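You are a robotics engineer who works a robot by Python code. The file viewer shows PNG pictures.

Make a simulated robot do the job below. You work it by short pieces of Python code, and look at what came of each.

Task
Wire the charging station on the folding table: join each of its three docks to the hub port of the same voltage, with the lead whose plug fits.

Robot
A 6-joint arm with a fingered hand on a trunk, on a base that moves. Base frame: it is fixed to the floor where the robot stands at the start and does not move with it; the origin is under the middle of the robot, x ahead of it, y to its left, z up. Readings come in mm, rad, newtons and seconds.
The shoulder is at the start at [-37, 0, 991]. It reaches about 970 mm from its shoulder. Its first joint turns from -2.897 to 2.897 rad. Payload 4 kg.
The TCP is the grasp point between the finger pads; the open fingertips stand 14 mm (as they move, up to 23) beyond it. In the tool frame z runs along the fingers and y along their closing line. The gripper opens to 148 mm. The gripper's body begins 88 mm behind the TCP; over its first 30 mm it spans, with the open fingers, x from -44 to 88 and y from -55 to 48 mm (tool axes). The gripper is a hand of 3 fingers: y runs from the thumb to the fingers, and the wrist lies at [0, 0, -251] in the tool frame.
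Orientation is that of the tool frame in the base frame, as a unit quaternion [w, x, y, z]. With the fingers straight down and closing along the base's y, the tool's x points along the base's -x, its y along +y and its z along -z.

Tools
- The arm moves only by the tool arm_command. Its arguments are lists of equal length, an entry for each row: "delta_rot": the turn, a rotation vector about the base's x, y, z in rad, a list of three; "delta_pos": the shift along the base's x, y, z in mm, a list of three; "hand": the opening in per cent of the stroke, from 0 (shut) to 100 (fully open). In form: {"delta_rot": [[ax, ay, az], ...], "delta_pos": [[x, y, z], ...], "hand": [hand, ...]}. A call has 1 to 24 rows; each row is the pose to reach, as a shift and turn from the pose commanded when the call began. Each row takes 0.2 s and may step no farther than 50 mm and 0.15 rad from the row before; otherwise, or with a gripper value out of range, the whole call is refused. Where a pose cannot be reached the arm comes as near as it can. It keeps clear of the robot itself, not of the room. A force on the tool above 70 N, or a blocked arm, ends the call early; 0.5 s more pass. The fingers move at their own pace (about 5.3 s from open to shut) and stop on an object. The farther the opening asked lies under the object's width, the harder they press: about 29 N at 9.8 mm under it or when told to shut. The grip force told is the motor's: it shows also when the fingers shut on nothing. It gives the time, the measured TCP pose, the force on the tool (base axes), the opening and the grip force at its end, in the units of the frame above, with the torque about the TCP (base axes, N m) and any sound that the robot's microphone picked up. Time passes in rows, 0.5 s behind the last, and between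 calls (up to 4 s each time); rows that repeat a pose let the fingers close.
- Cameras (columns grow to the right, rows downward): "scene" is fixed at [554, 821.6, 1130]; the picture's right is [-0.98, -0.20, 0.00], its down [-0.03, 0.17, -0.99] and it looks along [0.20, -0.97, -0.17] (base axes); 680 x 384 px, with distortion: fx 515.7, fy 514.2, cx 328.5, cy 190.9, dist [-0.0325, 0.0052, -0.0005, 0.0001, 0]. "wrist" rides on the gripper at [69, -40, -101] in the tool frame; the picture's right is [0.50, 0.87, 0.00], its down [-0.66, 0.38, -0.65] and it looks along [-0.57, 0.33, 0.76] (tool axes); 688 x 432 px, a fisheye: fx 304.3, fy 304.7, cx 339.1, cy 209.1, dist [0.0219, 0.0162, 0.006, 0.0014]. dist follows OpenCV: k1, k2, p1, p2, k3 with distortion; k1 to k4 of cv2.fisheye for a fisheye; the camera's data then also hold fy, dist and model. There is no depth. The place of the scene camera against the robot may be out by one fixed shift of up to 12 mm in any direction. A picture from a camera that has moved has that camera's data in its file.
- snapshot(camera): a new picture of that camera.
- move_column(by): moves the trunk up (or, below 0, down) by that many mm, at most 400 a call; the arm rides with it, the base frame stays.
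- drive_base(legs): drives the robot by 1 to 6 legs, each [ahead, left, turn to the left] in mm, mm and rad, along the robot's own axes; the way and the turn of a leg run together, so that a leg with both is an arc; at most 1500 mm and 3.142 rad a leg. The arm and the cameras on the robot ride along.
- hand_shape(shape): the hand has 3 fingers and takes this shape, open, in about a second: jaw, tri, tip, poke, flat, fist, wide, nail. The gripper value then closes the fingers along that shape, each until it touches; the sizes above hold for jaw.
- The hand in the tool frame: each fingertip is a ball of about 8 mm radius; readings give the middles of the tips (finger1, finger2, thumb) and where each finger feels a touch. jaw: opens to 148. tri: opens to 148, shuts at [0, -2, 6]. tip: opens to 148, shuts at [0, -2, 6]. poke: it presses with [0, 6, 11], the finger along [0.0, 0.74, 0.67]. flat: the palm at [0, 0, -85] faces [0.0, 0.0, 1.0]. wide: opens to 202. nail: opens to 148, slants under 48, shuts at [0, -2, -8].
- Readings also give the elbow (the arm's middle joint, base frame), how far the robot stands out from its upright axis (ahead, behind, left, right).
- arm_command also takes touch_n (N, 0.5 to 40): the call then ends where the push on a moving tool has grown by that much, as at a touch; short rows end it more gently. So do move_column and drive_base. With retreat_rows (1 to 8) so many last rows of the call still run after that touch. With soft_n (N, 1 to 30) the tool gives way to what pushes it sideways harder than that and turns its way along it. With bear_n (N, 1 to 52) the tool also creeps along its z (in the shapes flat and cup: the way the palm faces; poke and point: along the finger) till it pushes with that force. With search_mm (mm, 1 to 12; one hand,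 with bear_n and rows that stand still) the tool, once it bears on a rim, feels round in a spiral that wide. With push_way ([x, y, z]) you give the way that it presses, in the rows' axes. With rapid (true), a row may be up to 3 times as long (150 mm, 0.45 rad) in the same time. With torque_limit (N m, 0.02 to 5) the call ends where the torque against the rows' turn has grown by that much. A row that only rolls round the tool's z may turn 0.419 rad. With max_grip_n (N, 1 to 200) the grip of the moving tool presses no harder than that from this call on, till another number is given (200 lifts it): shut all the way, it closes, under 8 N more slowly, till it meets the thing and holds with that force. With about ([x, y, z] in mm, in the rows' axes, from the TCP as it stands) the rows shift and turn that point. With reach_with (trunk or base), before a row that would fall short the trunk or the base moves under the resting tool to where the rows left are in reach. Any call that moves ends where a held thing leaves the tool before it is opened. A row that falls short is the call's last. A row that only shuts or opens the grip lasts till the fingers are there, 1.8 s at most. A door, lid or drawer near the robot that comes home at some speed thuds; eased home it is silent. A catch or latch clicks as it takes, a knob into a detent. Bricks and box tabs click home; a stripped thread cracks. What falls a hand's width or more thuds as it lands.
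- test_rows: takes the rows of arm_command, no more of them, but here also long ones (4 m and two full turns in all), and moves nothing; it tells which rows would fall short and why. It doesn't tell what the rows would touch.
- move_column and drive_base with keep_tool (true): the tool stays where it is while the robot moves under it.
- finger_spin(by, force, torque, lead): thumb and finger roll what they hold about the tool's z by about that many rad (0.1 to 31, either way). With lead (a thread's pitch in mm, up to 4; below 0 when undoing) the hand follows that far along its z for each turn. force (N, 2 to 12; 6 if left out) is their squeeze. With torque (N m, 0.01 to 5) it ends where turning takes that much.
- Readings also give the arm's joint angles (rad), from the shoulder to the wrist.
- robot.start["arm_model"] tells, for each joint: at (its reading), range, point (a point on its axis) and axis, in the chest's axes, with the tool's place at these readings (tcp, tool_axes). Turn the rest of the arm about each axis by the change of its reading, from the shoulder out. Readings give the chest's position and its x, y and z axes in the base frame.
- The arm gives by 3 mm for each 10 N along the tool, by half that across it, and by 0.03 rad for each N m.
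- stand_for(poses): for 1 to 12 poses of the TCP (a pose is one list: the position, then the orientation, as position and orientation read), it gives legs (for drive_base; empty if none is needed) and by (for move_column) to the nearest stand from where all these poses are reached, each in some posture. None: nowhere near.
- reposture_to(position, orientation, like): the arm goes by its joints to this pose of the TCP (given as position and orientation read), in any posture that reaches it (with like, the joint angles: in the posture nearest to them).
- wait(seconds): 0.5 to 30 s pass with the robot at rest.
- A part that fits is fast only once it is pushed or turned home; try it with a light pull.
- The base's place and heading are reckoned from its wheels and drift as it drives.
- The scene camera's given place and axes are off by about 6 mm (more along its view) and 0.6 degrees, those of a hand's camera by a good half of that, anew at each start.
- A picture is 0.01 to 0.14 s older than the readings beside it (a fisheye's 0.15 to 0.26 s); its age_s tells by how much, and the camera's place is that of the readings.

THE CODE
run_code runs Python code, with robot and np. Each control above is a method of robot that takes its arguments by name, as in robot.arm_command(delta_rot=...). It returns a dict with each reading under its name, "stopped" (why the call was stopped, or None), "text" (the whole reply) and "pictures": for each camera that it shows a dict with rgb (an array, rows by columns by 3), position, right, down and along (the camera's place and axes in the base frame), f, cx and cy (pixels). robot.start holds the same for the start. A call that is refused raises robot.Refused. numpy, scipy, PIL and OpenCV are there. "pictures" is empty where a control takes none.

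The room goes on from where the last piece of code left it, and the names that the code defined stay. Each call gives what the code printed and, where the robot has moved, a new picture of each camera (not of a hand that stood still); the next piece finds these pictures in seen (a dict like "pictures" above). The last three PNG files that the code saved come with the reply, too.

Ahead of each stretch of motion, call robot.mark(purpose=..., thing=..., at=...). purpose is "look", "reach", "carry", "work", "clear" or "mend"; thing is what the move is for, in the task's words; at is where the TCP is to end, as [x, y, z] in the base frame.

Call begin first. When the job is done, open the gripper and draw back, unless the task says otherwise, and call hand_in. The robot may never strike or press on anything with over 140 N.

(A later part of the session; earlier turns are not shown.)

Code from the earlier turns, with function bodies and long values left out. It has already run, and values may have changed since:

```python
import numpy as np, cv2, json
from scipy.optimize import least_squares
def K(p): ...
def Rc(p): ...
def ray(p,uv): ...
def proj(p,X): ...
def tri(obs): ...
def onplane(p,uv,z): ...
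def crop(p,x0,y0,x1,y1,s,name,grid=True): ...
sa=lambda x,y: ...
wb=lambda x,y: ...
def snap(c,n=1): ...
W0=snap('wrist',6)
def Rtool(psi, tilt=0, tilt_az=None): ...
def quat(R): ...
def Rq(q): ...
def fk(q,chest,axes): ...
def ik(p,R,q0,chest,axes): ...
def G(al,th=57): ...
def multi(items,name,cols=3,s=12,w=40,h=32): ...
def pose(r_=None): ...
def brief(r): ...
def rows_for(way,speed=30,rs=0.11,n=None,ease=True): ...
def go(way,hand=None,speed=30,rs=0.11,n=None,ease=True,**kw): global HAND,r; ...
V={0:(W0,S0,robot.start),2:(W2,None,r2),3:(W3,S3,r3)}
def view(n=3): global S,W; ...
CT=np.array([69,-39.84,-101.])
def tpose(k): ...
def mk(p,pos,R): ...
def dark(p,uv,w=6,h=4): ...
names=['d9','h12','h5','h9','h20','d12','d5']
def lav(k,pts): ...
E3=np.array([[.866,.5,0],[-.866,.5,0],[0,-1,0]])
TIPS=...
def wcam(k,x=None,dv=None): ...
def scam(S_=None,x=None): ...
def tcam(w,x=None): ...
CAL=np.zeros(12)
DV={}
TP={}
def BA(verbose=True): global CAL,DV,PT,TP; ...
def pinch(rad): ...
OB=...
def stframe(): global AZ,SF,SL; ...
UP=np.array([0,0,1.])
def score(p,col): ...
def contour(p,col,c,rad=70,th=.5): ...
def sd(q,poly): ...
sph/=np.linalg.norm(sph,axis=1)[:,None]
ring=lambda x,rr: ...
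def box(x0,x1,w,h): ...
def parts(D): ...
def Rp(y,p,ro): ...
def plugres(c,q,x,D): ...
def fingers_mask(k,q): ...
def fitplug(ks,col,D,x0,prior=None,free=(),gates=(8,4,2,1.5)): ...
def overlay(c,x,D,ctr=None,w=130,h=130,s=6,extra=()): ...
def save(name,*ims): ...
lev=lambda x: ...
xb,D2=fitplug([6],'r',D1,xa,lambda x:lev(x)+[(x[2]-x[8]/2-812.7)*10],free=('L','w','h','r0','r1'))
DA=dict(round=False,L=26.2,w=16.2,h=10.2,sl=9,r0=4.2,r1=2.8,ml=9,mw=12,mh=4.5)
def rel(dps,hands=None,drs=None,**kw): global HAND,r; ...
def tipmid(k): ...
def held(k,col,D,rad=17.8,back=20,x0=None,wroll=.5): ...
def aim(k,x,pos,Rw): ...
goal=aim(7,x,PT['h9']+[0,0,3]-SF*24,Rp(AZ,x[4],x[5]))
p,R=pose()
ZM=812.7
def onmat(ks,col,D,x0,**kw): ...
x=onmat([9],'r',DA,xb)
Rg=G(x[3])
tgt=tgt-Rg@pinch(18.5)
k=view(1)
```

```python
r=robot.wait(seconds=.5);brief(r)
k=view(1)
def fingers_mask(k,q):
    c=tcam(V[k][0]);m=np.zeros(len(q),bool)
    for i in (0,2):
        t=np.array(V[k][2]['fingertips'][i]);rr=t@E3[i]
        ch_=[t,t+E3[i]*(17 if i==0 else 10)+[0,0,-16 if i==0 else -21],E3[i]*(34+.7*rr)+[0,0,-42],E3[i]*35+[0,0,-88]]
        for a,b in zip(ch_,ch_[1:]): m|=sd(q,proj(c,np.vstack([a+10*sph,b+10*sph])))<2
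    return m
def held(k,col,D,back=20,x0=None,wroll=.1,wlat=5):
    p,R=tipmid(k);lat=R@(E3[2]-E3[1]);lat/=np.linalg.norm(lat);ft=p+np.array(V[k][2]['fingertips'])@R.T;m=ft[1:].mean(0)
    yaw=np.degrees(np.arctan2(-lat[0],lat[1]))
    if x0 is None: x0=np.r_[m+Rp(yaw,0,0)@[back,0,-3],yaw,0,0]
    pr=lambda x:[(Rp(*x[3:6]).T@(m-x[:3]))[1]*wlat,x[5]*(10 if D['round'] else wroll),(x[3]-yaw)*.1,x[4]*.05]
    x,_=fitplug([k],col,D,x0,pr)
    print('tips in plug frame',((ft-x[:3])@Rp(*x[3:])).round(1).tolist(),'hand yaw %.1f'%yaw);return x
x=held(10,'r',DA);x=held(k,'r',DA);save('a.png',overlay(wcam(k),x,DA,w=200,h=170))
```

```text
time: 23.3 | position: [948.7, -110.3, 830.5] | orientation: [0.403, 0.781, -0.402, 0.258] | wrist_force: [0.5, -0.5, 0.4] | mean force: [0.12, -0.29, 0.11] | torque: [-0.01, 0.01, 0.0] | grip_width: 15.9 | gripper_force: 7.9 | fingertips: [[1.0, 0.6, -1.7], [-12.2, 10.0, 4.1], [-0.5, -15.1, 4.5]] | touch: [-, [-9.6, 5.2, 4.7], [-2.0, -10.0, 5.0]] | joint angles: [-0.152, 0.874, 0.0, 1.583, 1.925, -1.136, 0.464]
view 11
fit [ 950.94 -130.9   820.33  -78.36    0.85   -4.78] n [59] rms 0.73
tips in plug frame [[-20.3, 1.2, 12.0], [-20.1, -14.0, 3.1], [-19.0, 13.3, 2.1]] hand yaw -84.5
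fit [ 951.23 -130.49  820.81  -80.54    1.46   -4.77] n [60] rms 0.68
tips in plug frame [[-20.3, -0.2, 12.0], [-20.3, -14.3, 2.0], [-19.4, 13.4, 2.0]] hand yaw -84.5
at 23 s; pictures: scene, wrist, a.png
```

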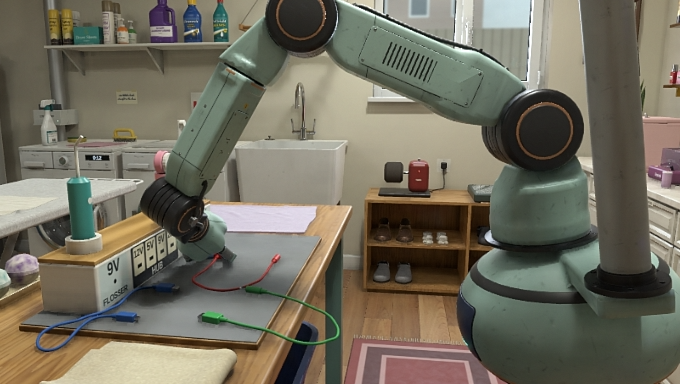

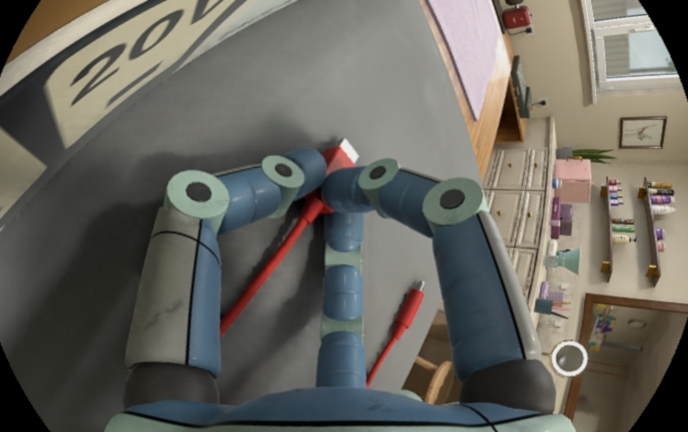

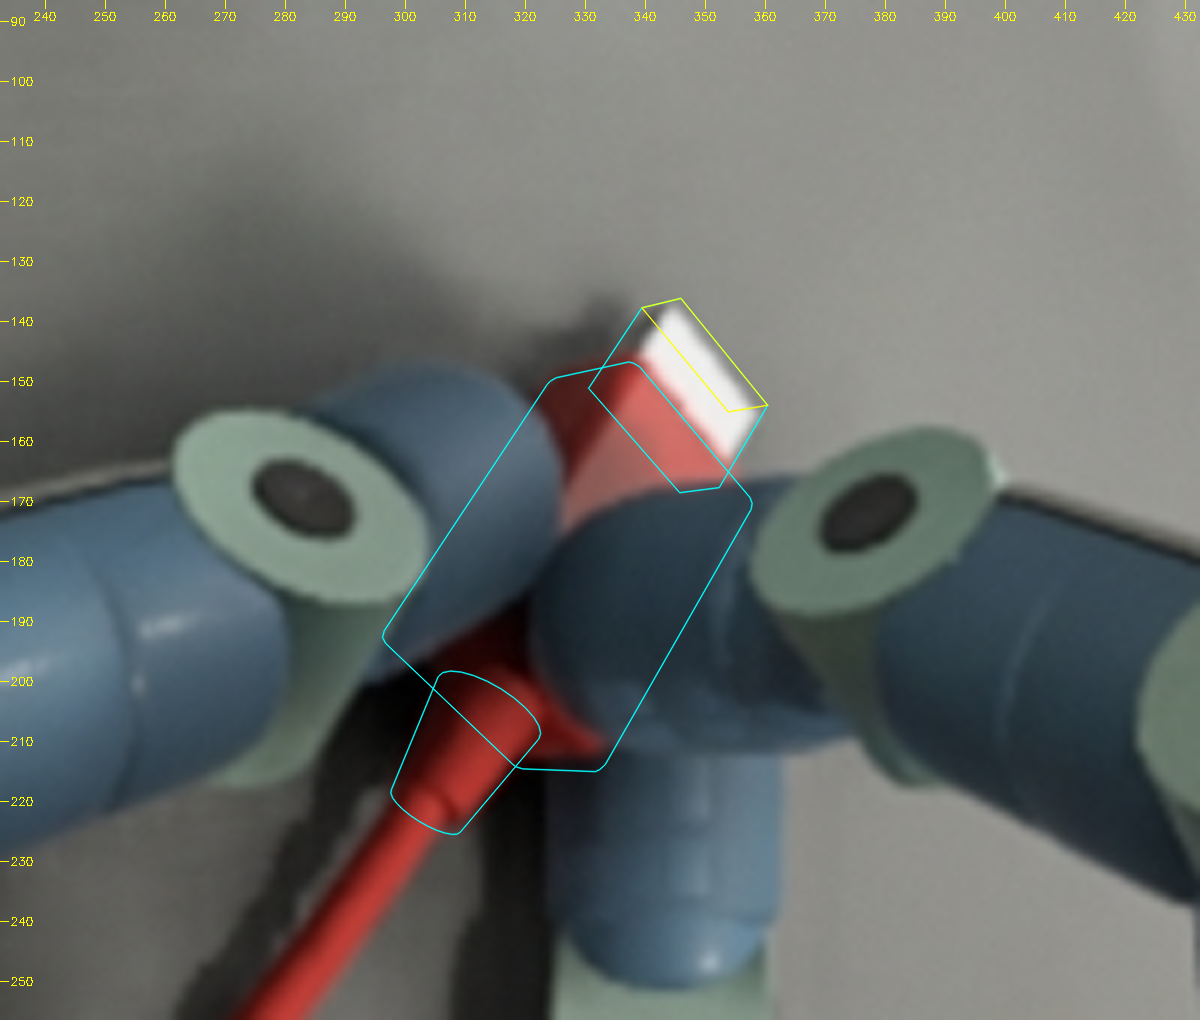

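```python
goal=aim(k,x,PT['h9']+[0,0,3]-SF*24,Rp(AZ,x[4],x[5]));print(goal[0])
robot.mark(purpose='carry',thing='red lead, hub plug to the 9V hub port',at=goal[0].tolist())
p,R=pose()
go([(p+[0,0,20],R),goal],speed=8,rs=.1)
def portrect(n,w=12.5,h=5.1): return PT[n]+box(0,0,w,h)[[4,5,7,6]]@Rp(AZ,0,0).T
k=view(2);x=held(k,'r',DA);save('a.png',overlay(wcam(k),x,DA,w=200,h=170,extra=[portrect('h9')]))
```

```text
[972.14 -26.89 865.21]
time: 27.8 | position: [970.1, -28.6, 866.1] | orientation: [0.125, 0.852, 0.22, 0.458] | wrist_force: [0.3, 0.0, 0.1] | torque: [0.03, 0.01, -0.01] | grip_width: 17.0 | gripper_force: 8.7 | fingertips: [[3.0, 2.4, 0.2], [-13.7, 9.5, 4.4], [-0.5, -15.1, 4.5]] | touch: [-, [-11.5, 4.7, 5.0], [-3.0, -9.7, 5.2]] | joint angles: [0.091, 0.581, 0.0, 2.243, -0.073, -0.836, 1.084] | joints allow a turn about the tool's z of: [1.92, -4.014]
view 12
fit [992.22 -29.42 852.3   -2.66  -0.18   2.06] n [64] rms 0.44
tips in plug frame [[-19.3, 1.0, 15.7], [-21.3, -13.9, 4.7], [-22.5, 14.0, 3.1]] hand yaw -1.0
at 28 s; pictures: scene, wrist, a.png
```

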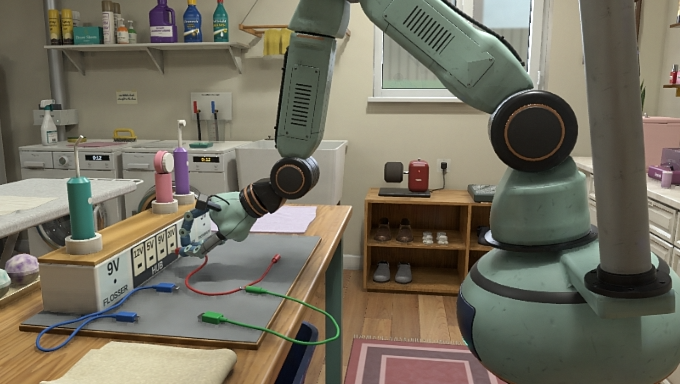

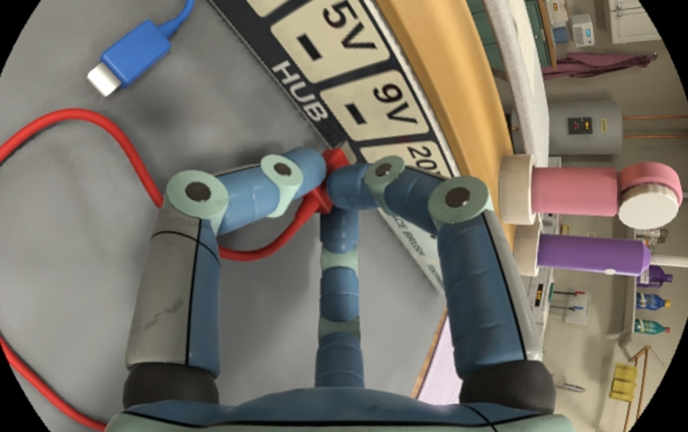

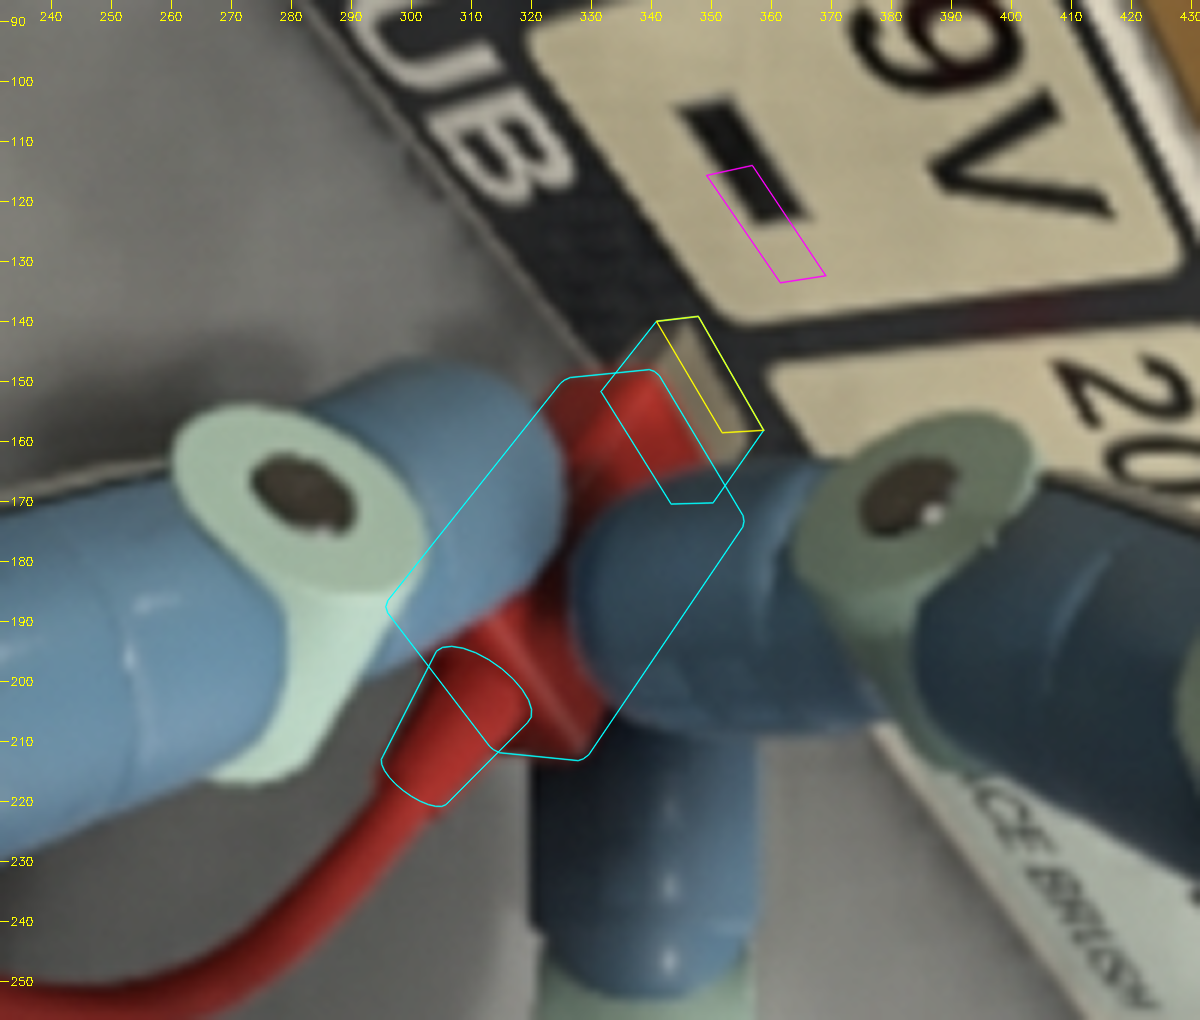

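```python
def hole(p,uv,rad=16):
    g=p['rgb'].astype(float).mean(2);u,v=np.round(uv).astype(int);x0=max(0,u-rad);y0=max(0,v-rad)
    a=cv2.resize(g[y0:v+rad+1,x0:u+rad+1],None,fx=4,fy=4,interpolation=cv2.INTER_CUBIC)
    th=(np.percentile(a,75)+g[v-2:v+3,u-2:u+3].min())/2
    n,lab,st_,cen=cv2.connectedComponentsWithStats((a<th).astype(np.uint8));cen=(cen[1:]+.5)/4-.5+[x0,y0]
    return cen[np.argmin(np.linalg.norm(cen-uv,axis=1))]
OB+=[(12,'h9',hole(W,(355,113)),.3),(12,'h5',hole(W,(309,47),20),.3)]
OB+=[(6,'rA1',(301.7,194.3),.7),(6,'rA2',(330.3,152.3),.7),(6,'rA3',(347,175.5),.7),(6,'rA4',(320,218),.7)]
print(OB[-6:-4])
import inspect
EXTRA=[lambda X:[(X['mc'][2]-ZM)/.7]+[(X['rA%d'%i][2]-ZM-10)/.7 for i in (1,2,3,4)]]
def BA(verbose=True):
    global CAL,PT,DV,TP
    ks=sorted({o[0] for o in OB if o[0]!='s'});TP={k:tpose(k) for k in ks}
    ns=sorted({o[1] for o in OB})
    X0=[PT[n] if n in PT else tri([(scam() if o[0]=='s' else wcam(o[0]),np.array(o[2])) for o in OB if o[1]==n])[0] for n in ns]
    grp={k:[i for i,o in enumerate(OB) if o[0]==k] for k in ks+['s']}
    idx=np.array([ns.index(o[1]) for o in OB]);UV=np.array([o[2] for o in OB],float);SG=np.array([o[3] for o in OB])[:,None]
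    def f(x):
        dv=x[12:12+6*len(ks)].reshape(-1,6);XX=x[12+6*len(ks):].reshape(-1,3);X=dict(zip(ns,XX))
        cs={k:wcam(k,x,d) for k,d in zip(ks,dv)};cs['s']=scam(None,x);tc=tcam(W0,x)
        E=np.zeros_like(UV)
        for k,ii in grp.items(): E[ii]=proj(cs[k],XX[idx[ii]])
        e=[((E-UV)/SG).ravel(),((proj(tc,[t[0] for t in TIPS])-[t[1] for t in TIPS])/1.5).ravel()]
        Q=np.array([X[n] for n in names]);d=Q[-1]-Q[0];d/=np.linalg.norm(d)
        e+=[(Q[:,2]-Q[:,2].mean())/.1,np.cross(Q-Q[0],d)[:,2]/.15,np.diff(np.diff(Q[1:5]@d))/.1]
        e+=[x[:3]/3,x[3:6]/.006,x[6:9]/10,x[9:12]/.015,(dv/([.6]*3+[.002]*3)).ravel()]+[np.array(g(X)) for g in EXTRA]
        return np.concatenate(e)
    s=least_squares(f,np.r_[CAL,np.ravel([DV.get(k,np.zeros(6)) for k in ks]),np.ravel(X0)],x_scale='jac',loss='soft_l1',f_scale=2,max_nfev=30)
    CAL=s.x[:12];DV=dict(zip(ks,s.x[12:12+6*len(ks)].reshape(-1,6)));PT=dict(zip(ns,s.x[12+6*len(ks):].reshape(-1,3)));stframe()
    print('cal',CAL[:3],np.degrees(CAL[3:6]),CAL[6:9],np.degrees(CAL[9:]),'rms %.2f'%np.sqrt(np.mean(s.fun**2)),'AZ %.2f'%AZ)
    for i,o in enumerate(OB):
        if np.abs(s.fun[2*i:2*i+2]).max()>2.5: print('  out',o[0],o[1],s.fun[2*i:2*i+2]*o[3])
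    if verbose:
        print('tips',s.fun[2*len(OB):2*len(OB)+2*len(TIPS)]*1.5)
        for n in ns: print(n,PT[n])
        for k,v in DV.items(): print(k,v[:3],np.degrees(v[3:]))
BA()
x=held(12,'r',DA)
def err(x,n,D):
    t=x[:3]+Rp(*x[3:])[:,0]*D['ml']-PT[n];print('tip vs port: ahead %.2f left %.2f up %.2f | yaw %.1f pitch %.1f roll %.1f'%(t@SF,t@SL,t[2],x[3]-AZ,x[4],x[5]));return t
err(x,'h9',DA)
save('a.png',overlay(wcam(12),x,DA,w=130,h=150,extra=[portrect('h9')],s=7),overlay(scam(S),x,DA,w=60,h=60,s=10,extra=[portrect('h9')]))
```

```text
[(12, 'h9', array([355.22, 113.44]), 0.3), (12, 'h5', array([308.88,  46.96]), 0.3)]
cal [-2.    2.26  1.82] [-0.4   0.09  0.04] [-8.74 -5.54  1.16] [-0.52  0.74  0.32] rms 0.72 AZ 2.54
tips [-1.13  0.18 -0.99 -0.94  0.34 -0.51 -1.55  1.14 -0.87 -1.61  0.47  0.1 ]
cl [ 831.66 -373.12  805.06]
d12 [1022.8  -139.13  852.9 ]
d5 [1026.67 -226.85  852.93]
d9 [1010.53  137.61  852.89]
h12 [1013.89   61.11  852.9 ]
h20 [1019.44  -63.57  852.91]
h5 [1015.77   19.55  852.91]
h9 [1017.63  -22.    852.89]
mc [ 779.54 -318.02  812.46]
rA1 [ 955.6  -106.37  822.84]
rA2 [ 956.4  -132.33  822.5 ]
rA3 [ 940.87 -133.14  822.34]
rA4 [ 939.95 -106.76  822.04]
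sb [1029.24 -270.12  818.46]
1 [-0.4   0.38  0.21] [0.14 0.02 0.02]
2 [0.26 0.18 0.03] [ 0.09 -0.07 -0.05]
3 [ 0.9   1.49 -1.34] [0.25 0.08 0.63]
4 [-0.12 -0.85  0.64] [-0.04 -0.02 -0.04]
5 [-0.64  0.27  0.56] [-0.04  0.03  0.03]
6 [ 0.53 -0.15  0.01] [-0.02 -0.   -0.02]
12 [-0.38 -1.27  0.53] [-0.   -0.01 -0.03]
fit [991.28 -30.72 853.43  -2.69  -0.21   1.76] n [63] rms 0.42
tips in plug frame [[-18.8, 1.0, 15.1], [-20.8, -13.9, 4.0], [-22.0, 14.0, 2.5]] hand yaw -1.0
tip vs port: ahead -17.74 left -8.36 up 0.50 | yaw -5.2 pitch -0.2 roll 1.8
at 28 s; pictures: a.png
```

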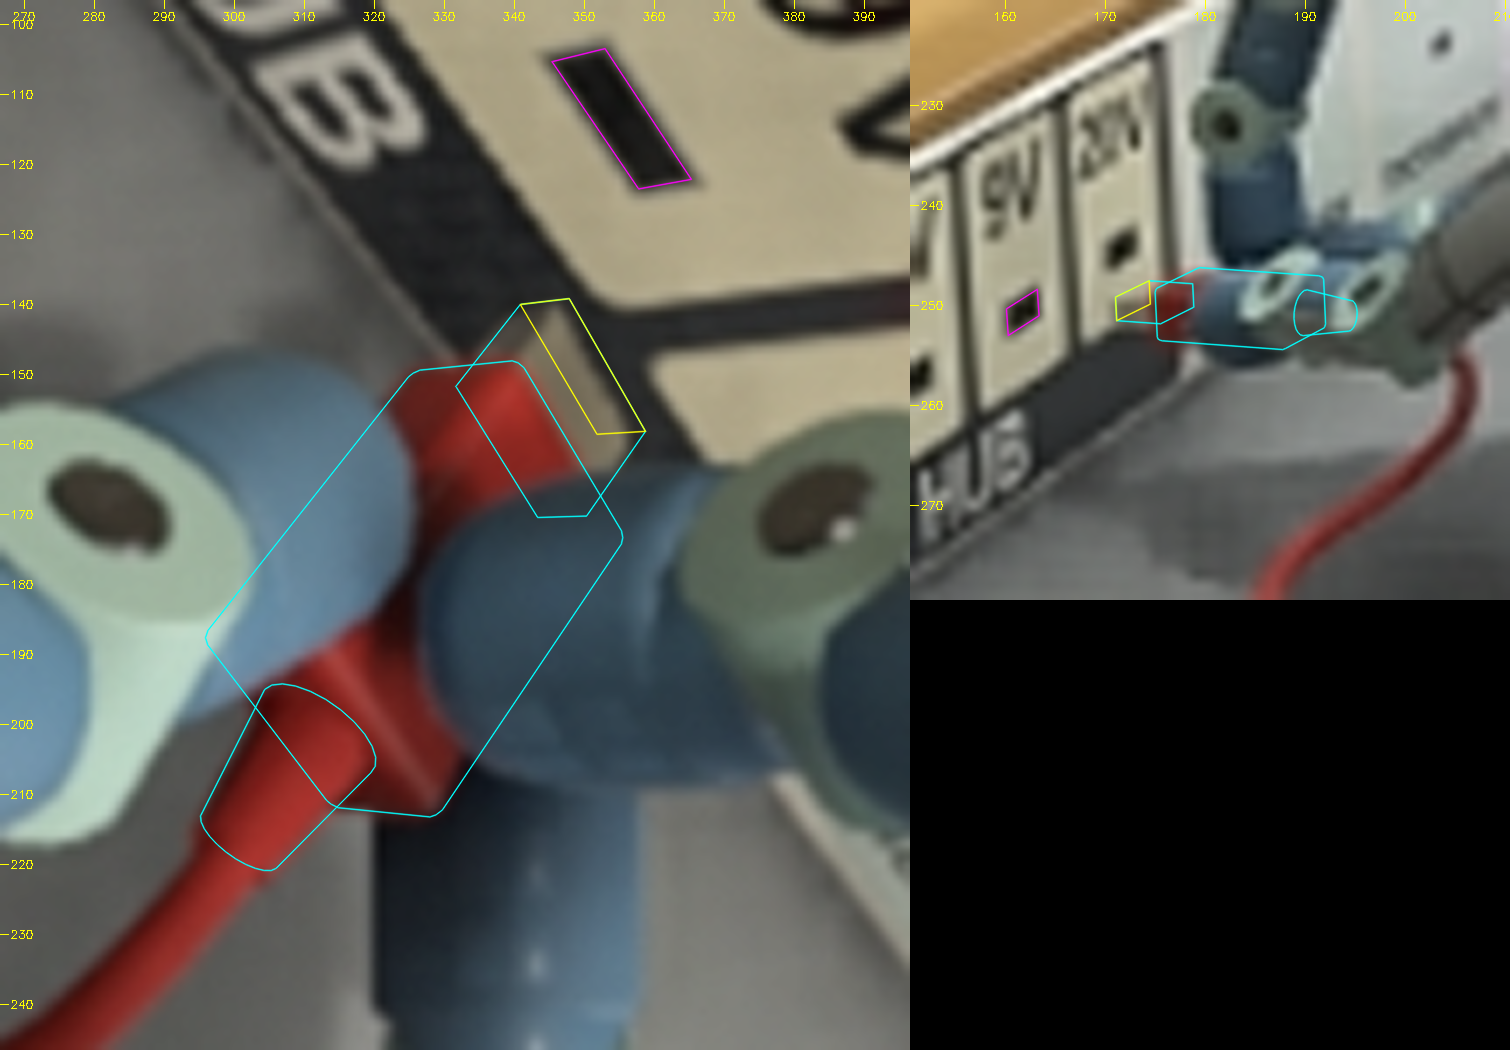

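```python
def goaim(k,x,pos,Rw,**kw):
    # move by the change that takes the held plug from x to (pos,Rw)
    p,R=tipmid(k);g=aim(k,x,pos,Rw);p0,R0=pose()
    return go([(p0+g[0]-p,g[1]@R.T@R0)],**kw)
goaim(12,x,PT['h9']-SF*12,Rp(AZ,0,0.8),speed=5)
k=view(2);x=held(k,'r',DA);err(x,'h9',DA)
def show(k,x,D,n,w=13,h=5.3):
    e=[portrect(n,w,h)] if not D['round'] else [PT[n]+ring(0,w/2)@Rp(AZ,0,0).T]
    save('a.png',overlay(wcam(k),x,D,w=100,h=125,extra=e,s=8),overlay(scam(V[k][1]),x,D,w=50,h=50,s=14,extra=e))
show(k,x,DA,'h9')
```

```text
time: 29.1 | position: [983.2, -22.8, 865.8] | orientation: [0.113, 0.839, 0.26, 0.464] | wrist_force: [0.2, -1.3, -0.6] | torque: [0.01, 0.02, 0.01] | grip_width: 17.0 | gripper_force: 8.4 | fingertips: [[3.0, 2.4, 0.2], [-13.7, 9.5, 4.4], [-0.5, -15.1, 4.5]] | touch: [-, [-11.4, 4.5, 4.9], [-2.9, -9.9, 4.5]] | joint angles: [0.119, 0.595, 0.0, 2.196, -0.204, -0.808, 1.101] | joints allow a turn about the tool's z of: [1.92, -4.014]
view 13
fit [1004.32  -22.24  853.65    4.24    0.73    4.52] n [67] rms 0.34
tips in plug frame [[-18.0, 1.7, 14.8], [-20.6, -13.8, 4.8], [-21.0, 13.9, 1.5]] hand yaw 4.1
tip vs port: ahead -4.32 left 0.62 up 0.87 | yaw 1.7 pitch 0.7 roll 4.5
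at 29 s; pictures: scene, wrist, a.png
```

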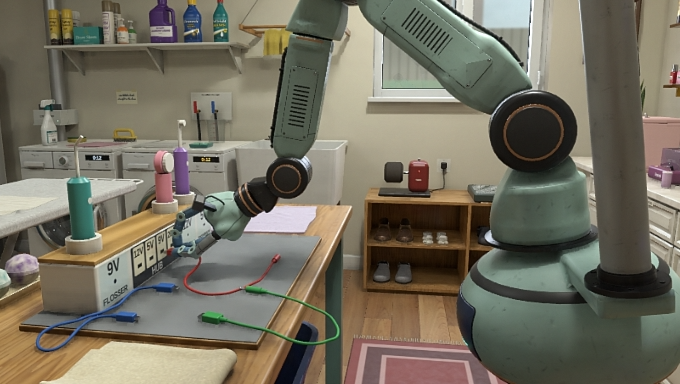

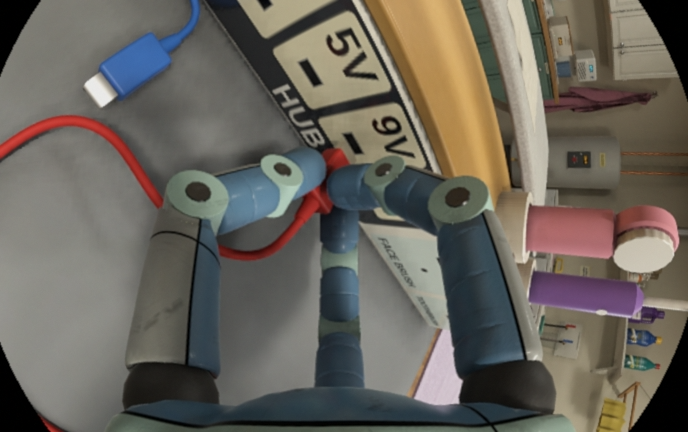

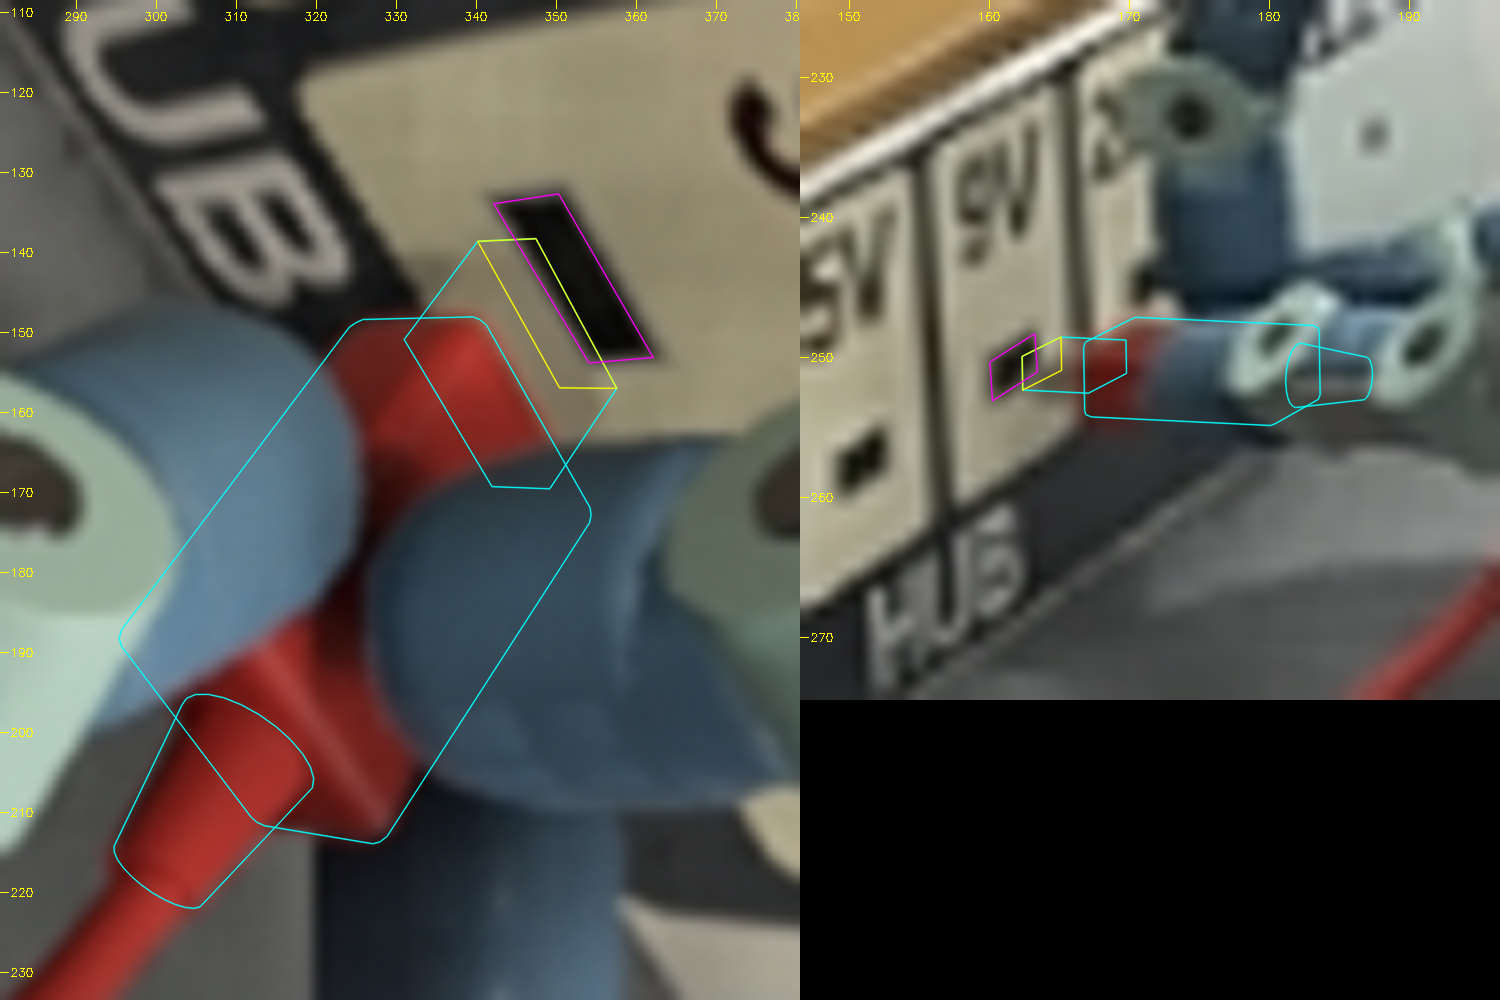

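```python
robot.mark(purpose='work',thing='red lead, hub plug into the 9V hub port',at=(pose()[0]+SF*14).tolist())
rel([SF*d+[0,0,-.2] for d in np.arange(2,14.1,2)],touch_n=6)
k=view(2);x=held(k,'r',DA);err(x,'h9',DA);show(k,x,DA,'h9')
```

```text
time: 31.0 | position: [991.5, -23.8, 864.8] | orientation: [0.111, 0.839, 0.261, 0.464] | wrist_force: [-1.8, -0.2, -0.5] | torque: [-0.02, 0.02, -0.05] | grip_width: 16.3 | gripper_force: 19.6 | fingertips: [[-1.0, -0.6, -2.5], [-13.2, 9.1, 4.9], [0.1, -14.1, 5.1]] | touch: [[-3.7, -3.9, 7.2], [-11.2, 5.0, 4.4], [-1.5, -10.1, 4.6]] | joint angles: [0.117, 0.606, 0.0, 2.169, -0.206, -0.794, 1.105] | joints allow a turn about the tool's z of: [1.92, -4.014] | stopped in row 7: the force on the tool changed by as much as was asked; the commanded pose now lies on the row's line, as far along as the tool got
view 14
fit [1013.28  -23.08  852.      1.62   -4.19    0.04] n [45] rms 0.21
tips in plug frame [[-25.0, 1.1, 11.6], [-20.6, -13.4, 3.2], [-21.7, 13.4, 2.7]] hand yaw 4.2
tip vs port: ahead 4.58 left -1.03 up -1.56 | yaw -0.9 pitch -4.2 roll 0.0
at 31 s; pictures: scene, wrist, a.png
```

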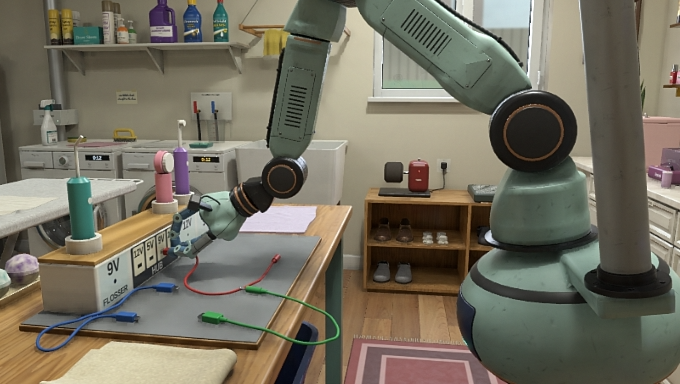

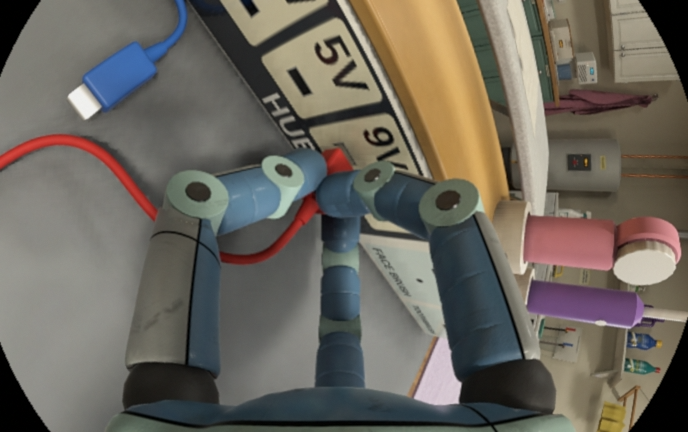

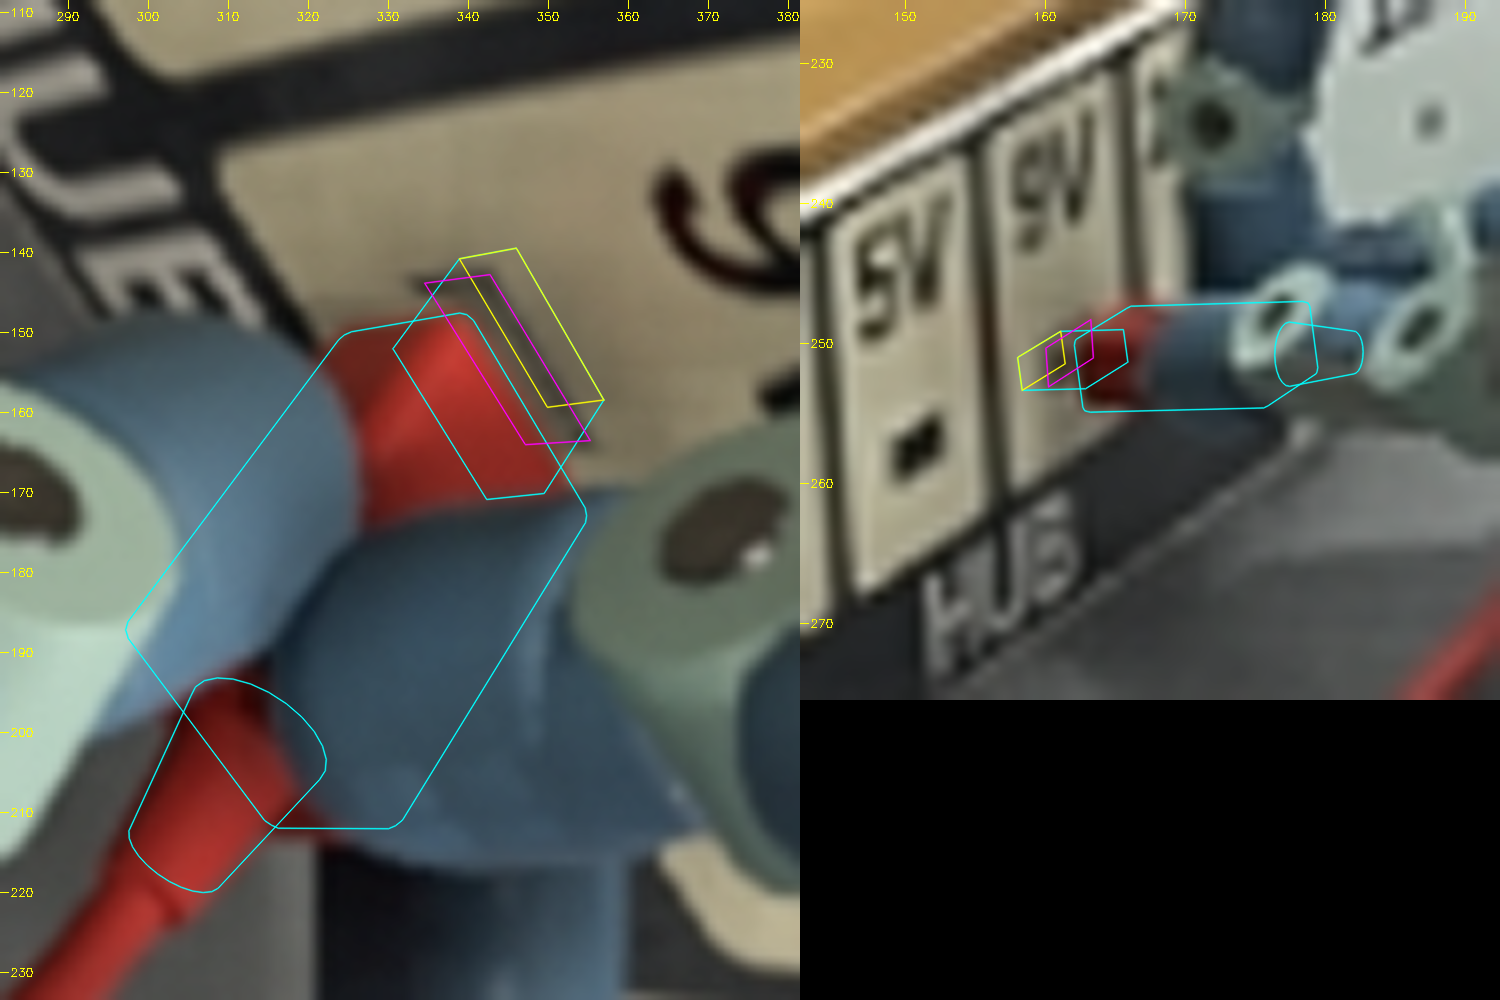

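```python
rel([SF*d+SL*.3 for d in np.arange(2,14.1,2)],touch_n=14)
k=view(2);x=held(k,'r',DA);err(x,'h9',DA);show(k,x,DA,'h9')
```

```text
time: 33.1 | position: [998.4, -23.1, 864.9] | orientation: [0.111, 0.841, 0.261, 0.461] | wrist_force: [-5.5, -0.7, 2.8] | torque: [-0.01, 0.04, 0.01] | grip_width: 17.1 | gripper_force: 19.8 | fingertips: [[-1.8, -0.7, -4.2], [-14.6, 7.8, 5.3], [0.1, -14.1, 5.1]] | touch: [[-4.6, -6.1, 4.6], [-12.4, 3.9, 5.6], [-2.0, -10.7, 5.4]] | joint angles: [0.112, 0.607, 0.0, 2.145, -0.204, -0.764, 1.108] | joints allow a turn about the tool's z of: [1.92, -4.014] | heard: snap | stopped in row 7: the force on the tool changed by as much as was asked; the commanded pose now lies on the row's line, as far along as the tool got
view 15
fit [1018.6   -22.68  852.36    1.26   -1.22   -1.06] n [44] rms 0.23
tips in plug frame [[-24.9, 0.3, 12.7], [-19.8, -13.2, 1.8], [-20.3, 13.2, 3.5]] hand yaw 4.2
tip vs port: ahead 9.94 left -0.92 up -0.73 | yaw -1.3 pitch -1.2 roll -1.1
at 33 s; pictures: scene, wrist, a.png
```

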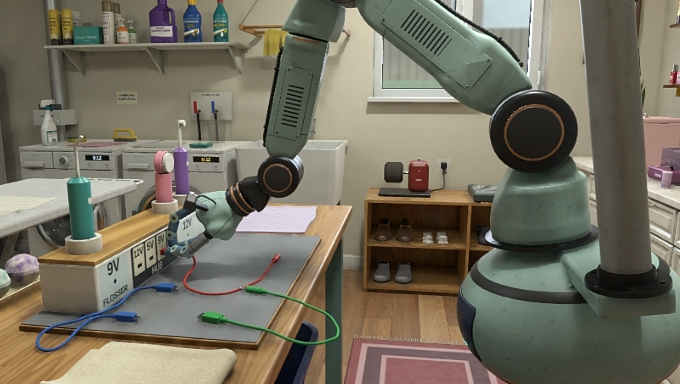

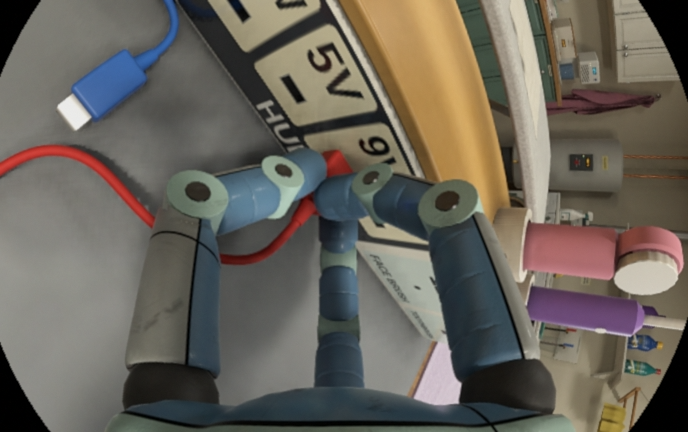

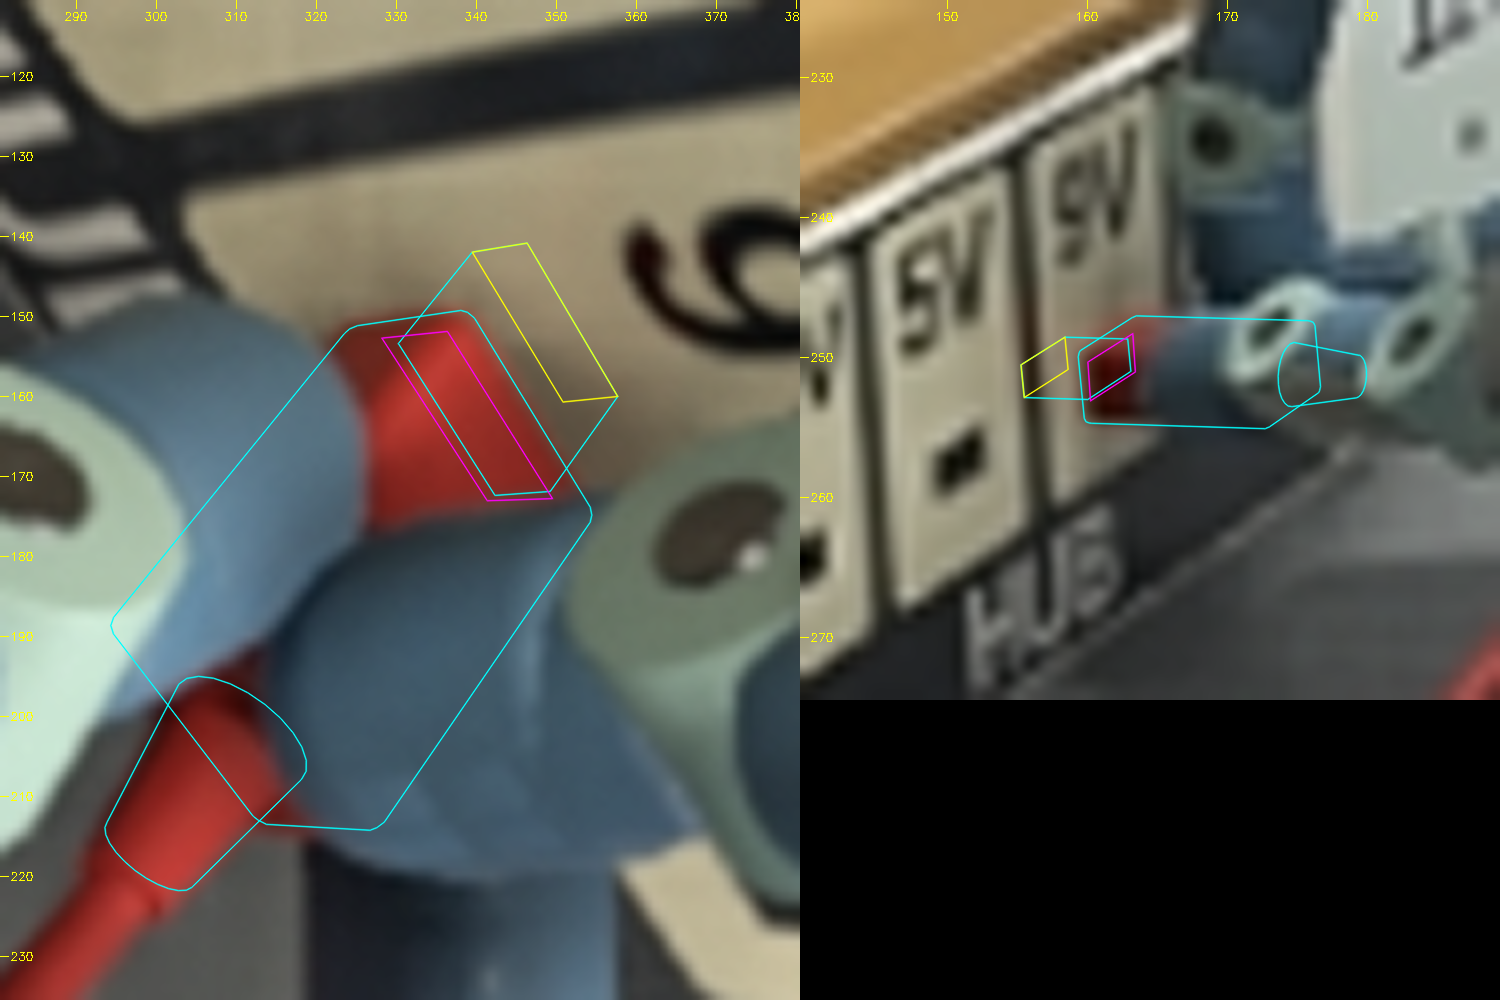

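```python
rel([-SF*1.7,-SF*3.4,-SF*3.4,-SF*3.4])
k=view(1);x=held(k,'r',DA);err(x,'h9',DA);show(k,x,DA,'h9')
```

```text
time: 34.3 | position: [997.2, -19.7, 864.5] | orientation: [0.116, 0.838, 0.262, 0.464] | wrist_force: [2.9, -0.2, 0.1] | mean force: [2.31, -1.21, 0.74] | torque: [0.0, -0.04, -0.04] | grip_width: 16.3 | gripper_force: 18.2 | fingertips: [[-2.0, -0.6, -3.6], [-14.6, 9.7, 4.8], [0.1, -14.1, 5.1]] | touch: [[-3.4, -5.1, 5.7], [-9.9, 4.8, 5.1], [-2.8, -9.8, 5.2]] | joint angles: [0.11, 0.611, 0.0, 2.155, -0.188, -0.789, 1.091] | joints allow a turn about the tool's z of: [1.92, -4.014]
view 16
fit [1018.49  -21.59  852.25    2.46    0.59   -0.37] n [44] rms 0.19
tips in plug frame [[-25.2, 1.2, 12.7], [-21.0, -14.0, 3.5], [-21.1, 14.0, 3.6]] hand yaw 4.1
tip vs port: ahead 9.88 left 0.36 up -0.55 | yaw -0.1 pitch 0.6 roll -0.4
at 34 s; pictures: scene, wrist, a.png
```

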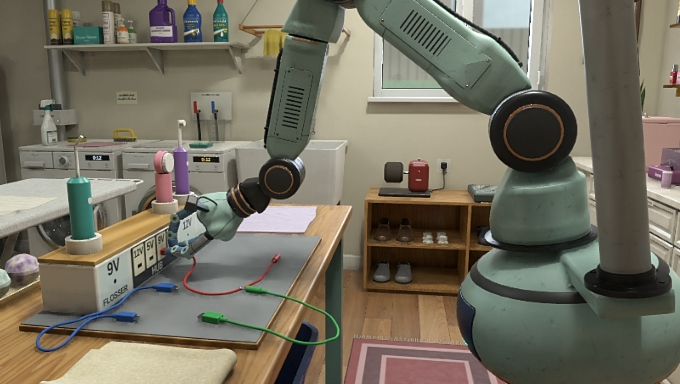

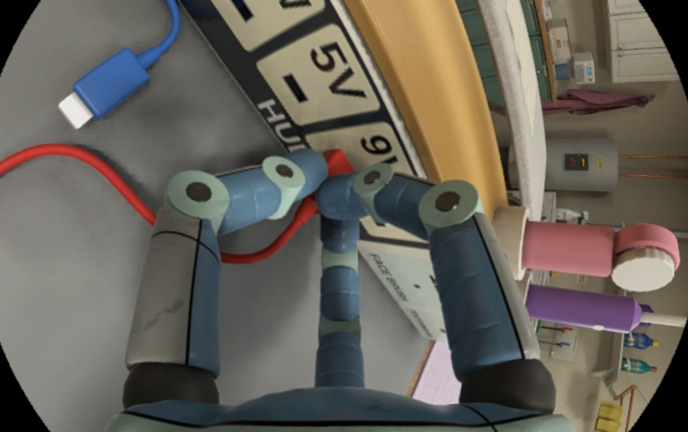

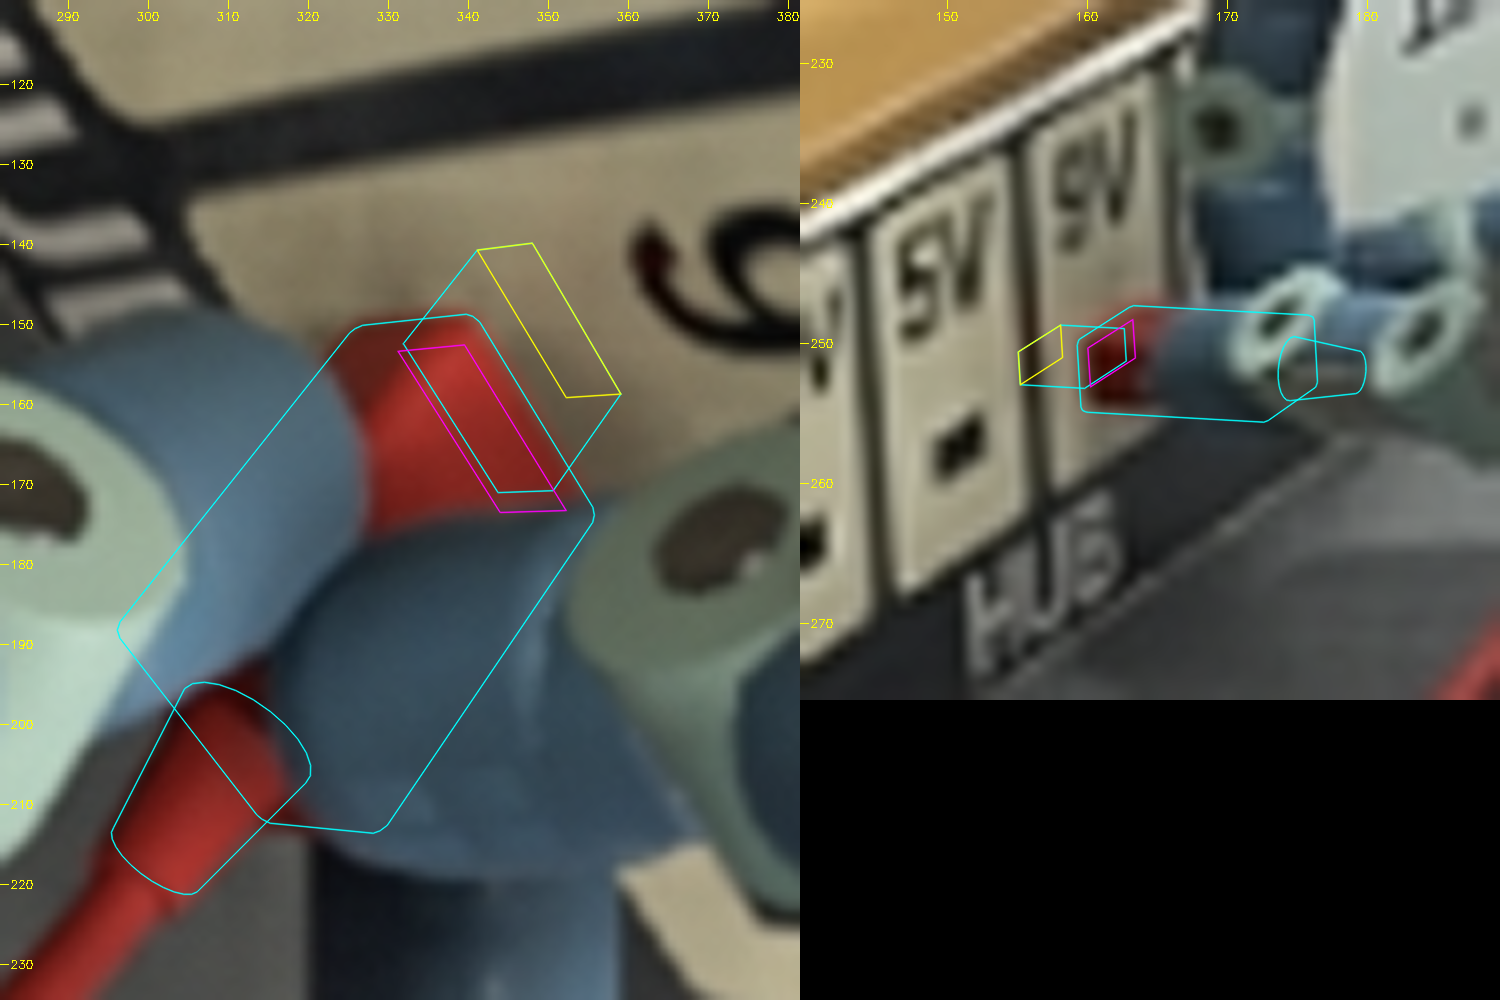

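```python
xbA=onmat([12,13,14],'b',DA,np.r_[onplane(wcam(13),(108,86),ZM+5),160,0,0]);print(xbA)
save('b.png',overlay(wcam(13),xbA,DA))
def release(h=18):
    robot.mark(purpose='clear',thing='plug, seated',at=(pose()[0]-SF*22+UP*24).tolist())
    rel([SF*.4,-SF*.6+UP*.5,-SF*4+UP*3,-SF*11+UP*11,-SF*22+UP*24],[h]*5)
release(19)
k=view(1);crop(W,220,60,460,270,5,'c.png')
```

```text
fit [953.37  66.05 817.81 180.48  -0.2    0.03] n [147, 154, 181] rms 0.62
[953.37  66.05 817.81 180.48  -0.2    0.03]
time: 36.3 | position: [974.3, -22.8, 887.5] | orientation: [0.116, 0.838, 0.262, 0.464] | wrist_force: [-0.1, -1.1, 0.1] | torque: [0.0, -0.02, 0.02] | grip_width: 29.6 | gripper_force: 0.1 | fingertips: [[18.4, 11.0, 5.9], [-19.1, 10.9, 5.7], [0.5, -22.1, 4.8]] | joint angles: [0.12, 0.525, 0.0, 2.241, -0.204, -0.789, 1.098] | joints allow a turn about the tool's z of: [1.92, -4.014]
view 17
at 36 s; pictures: scene, wrist, b.png, c.png
```

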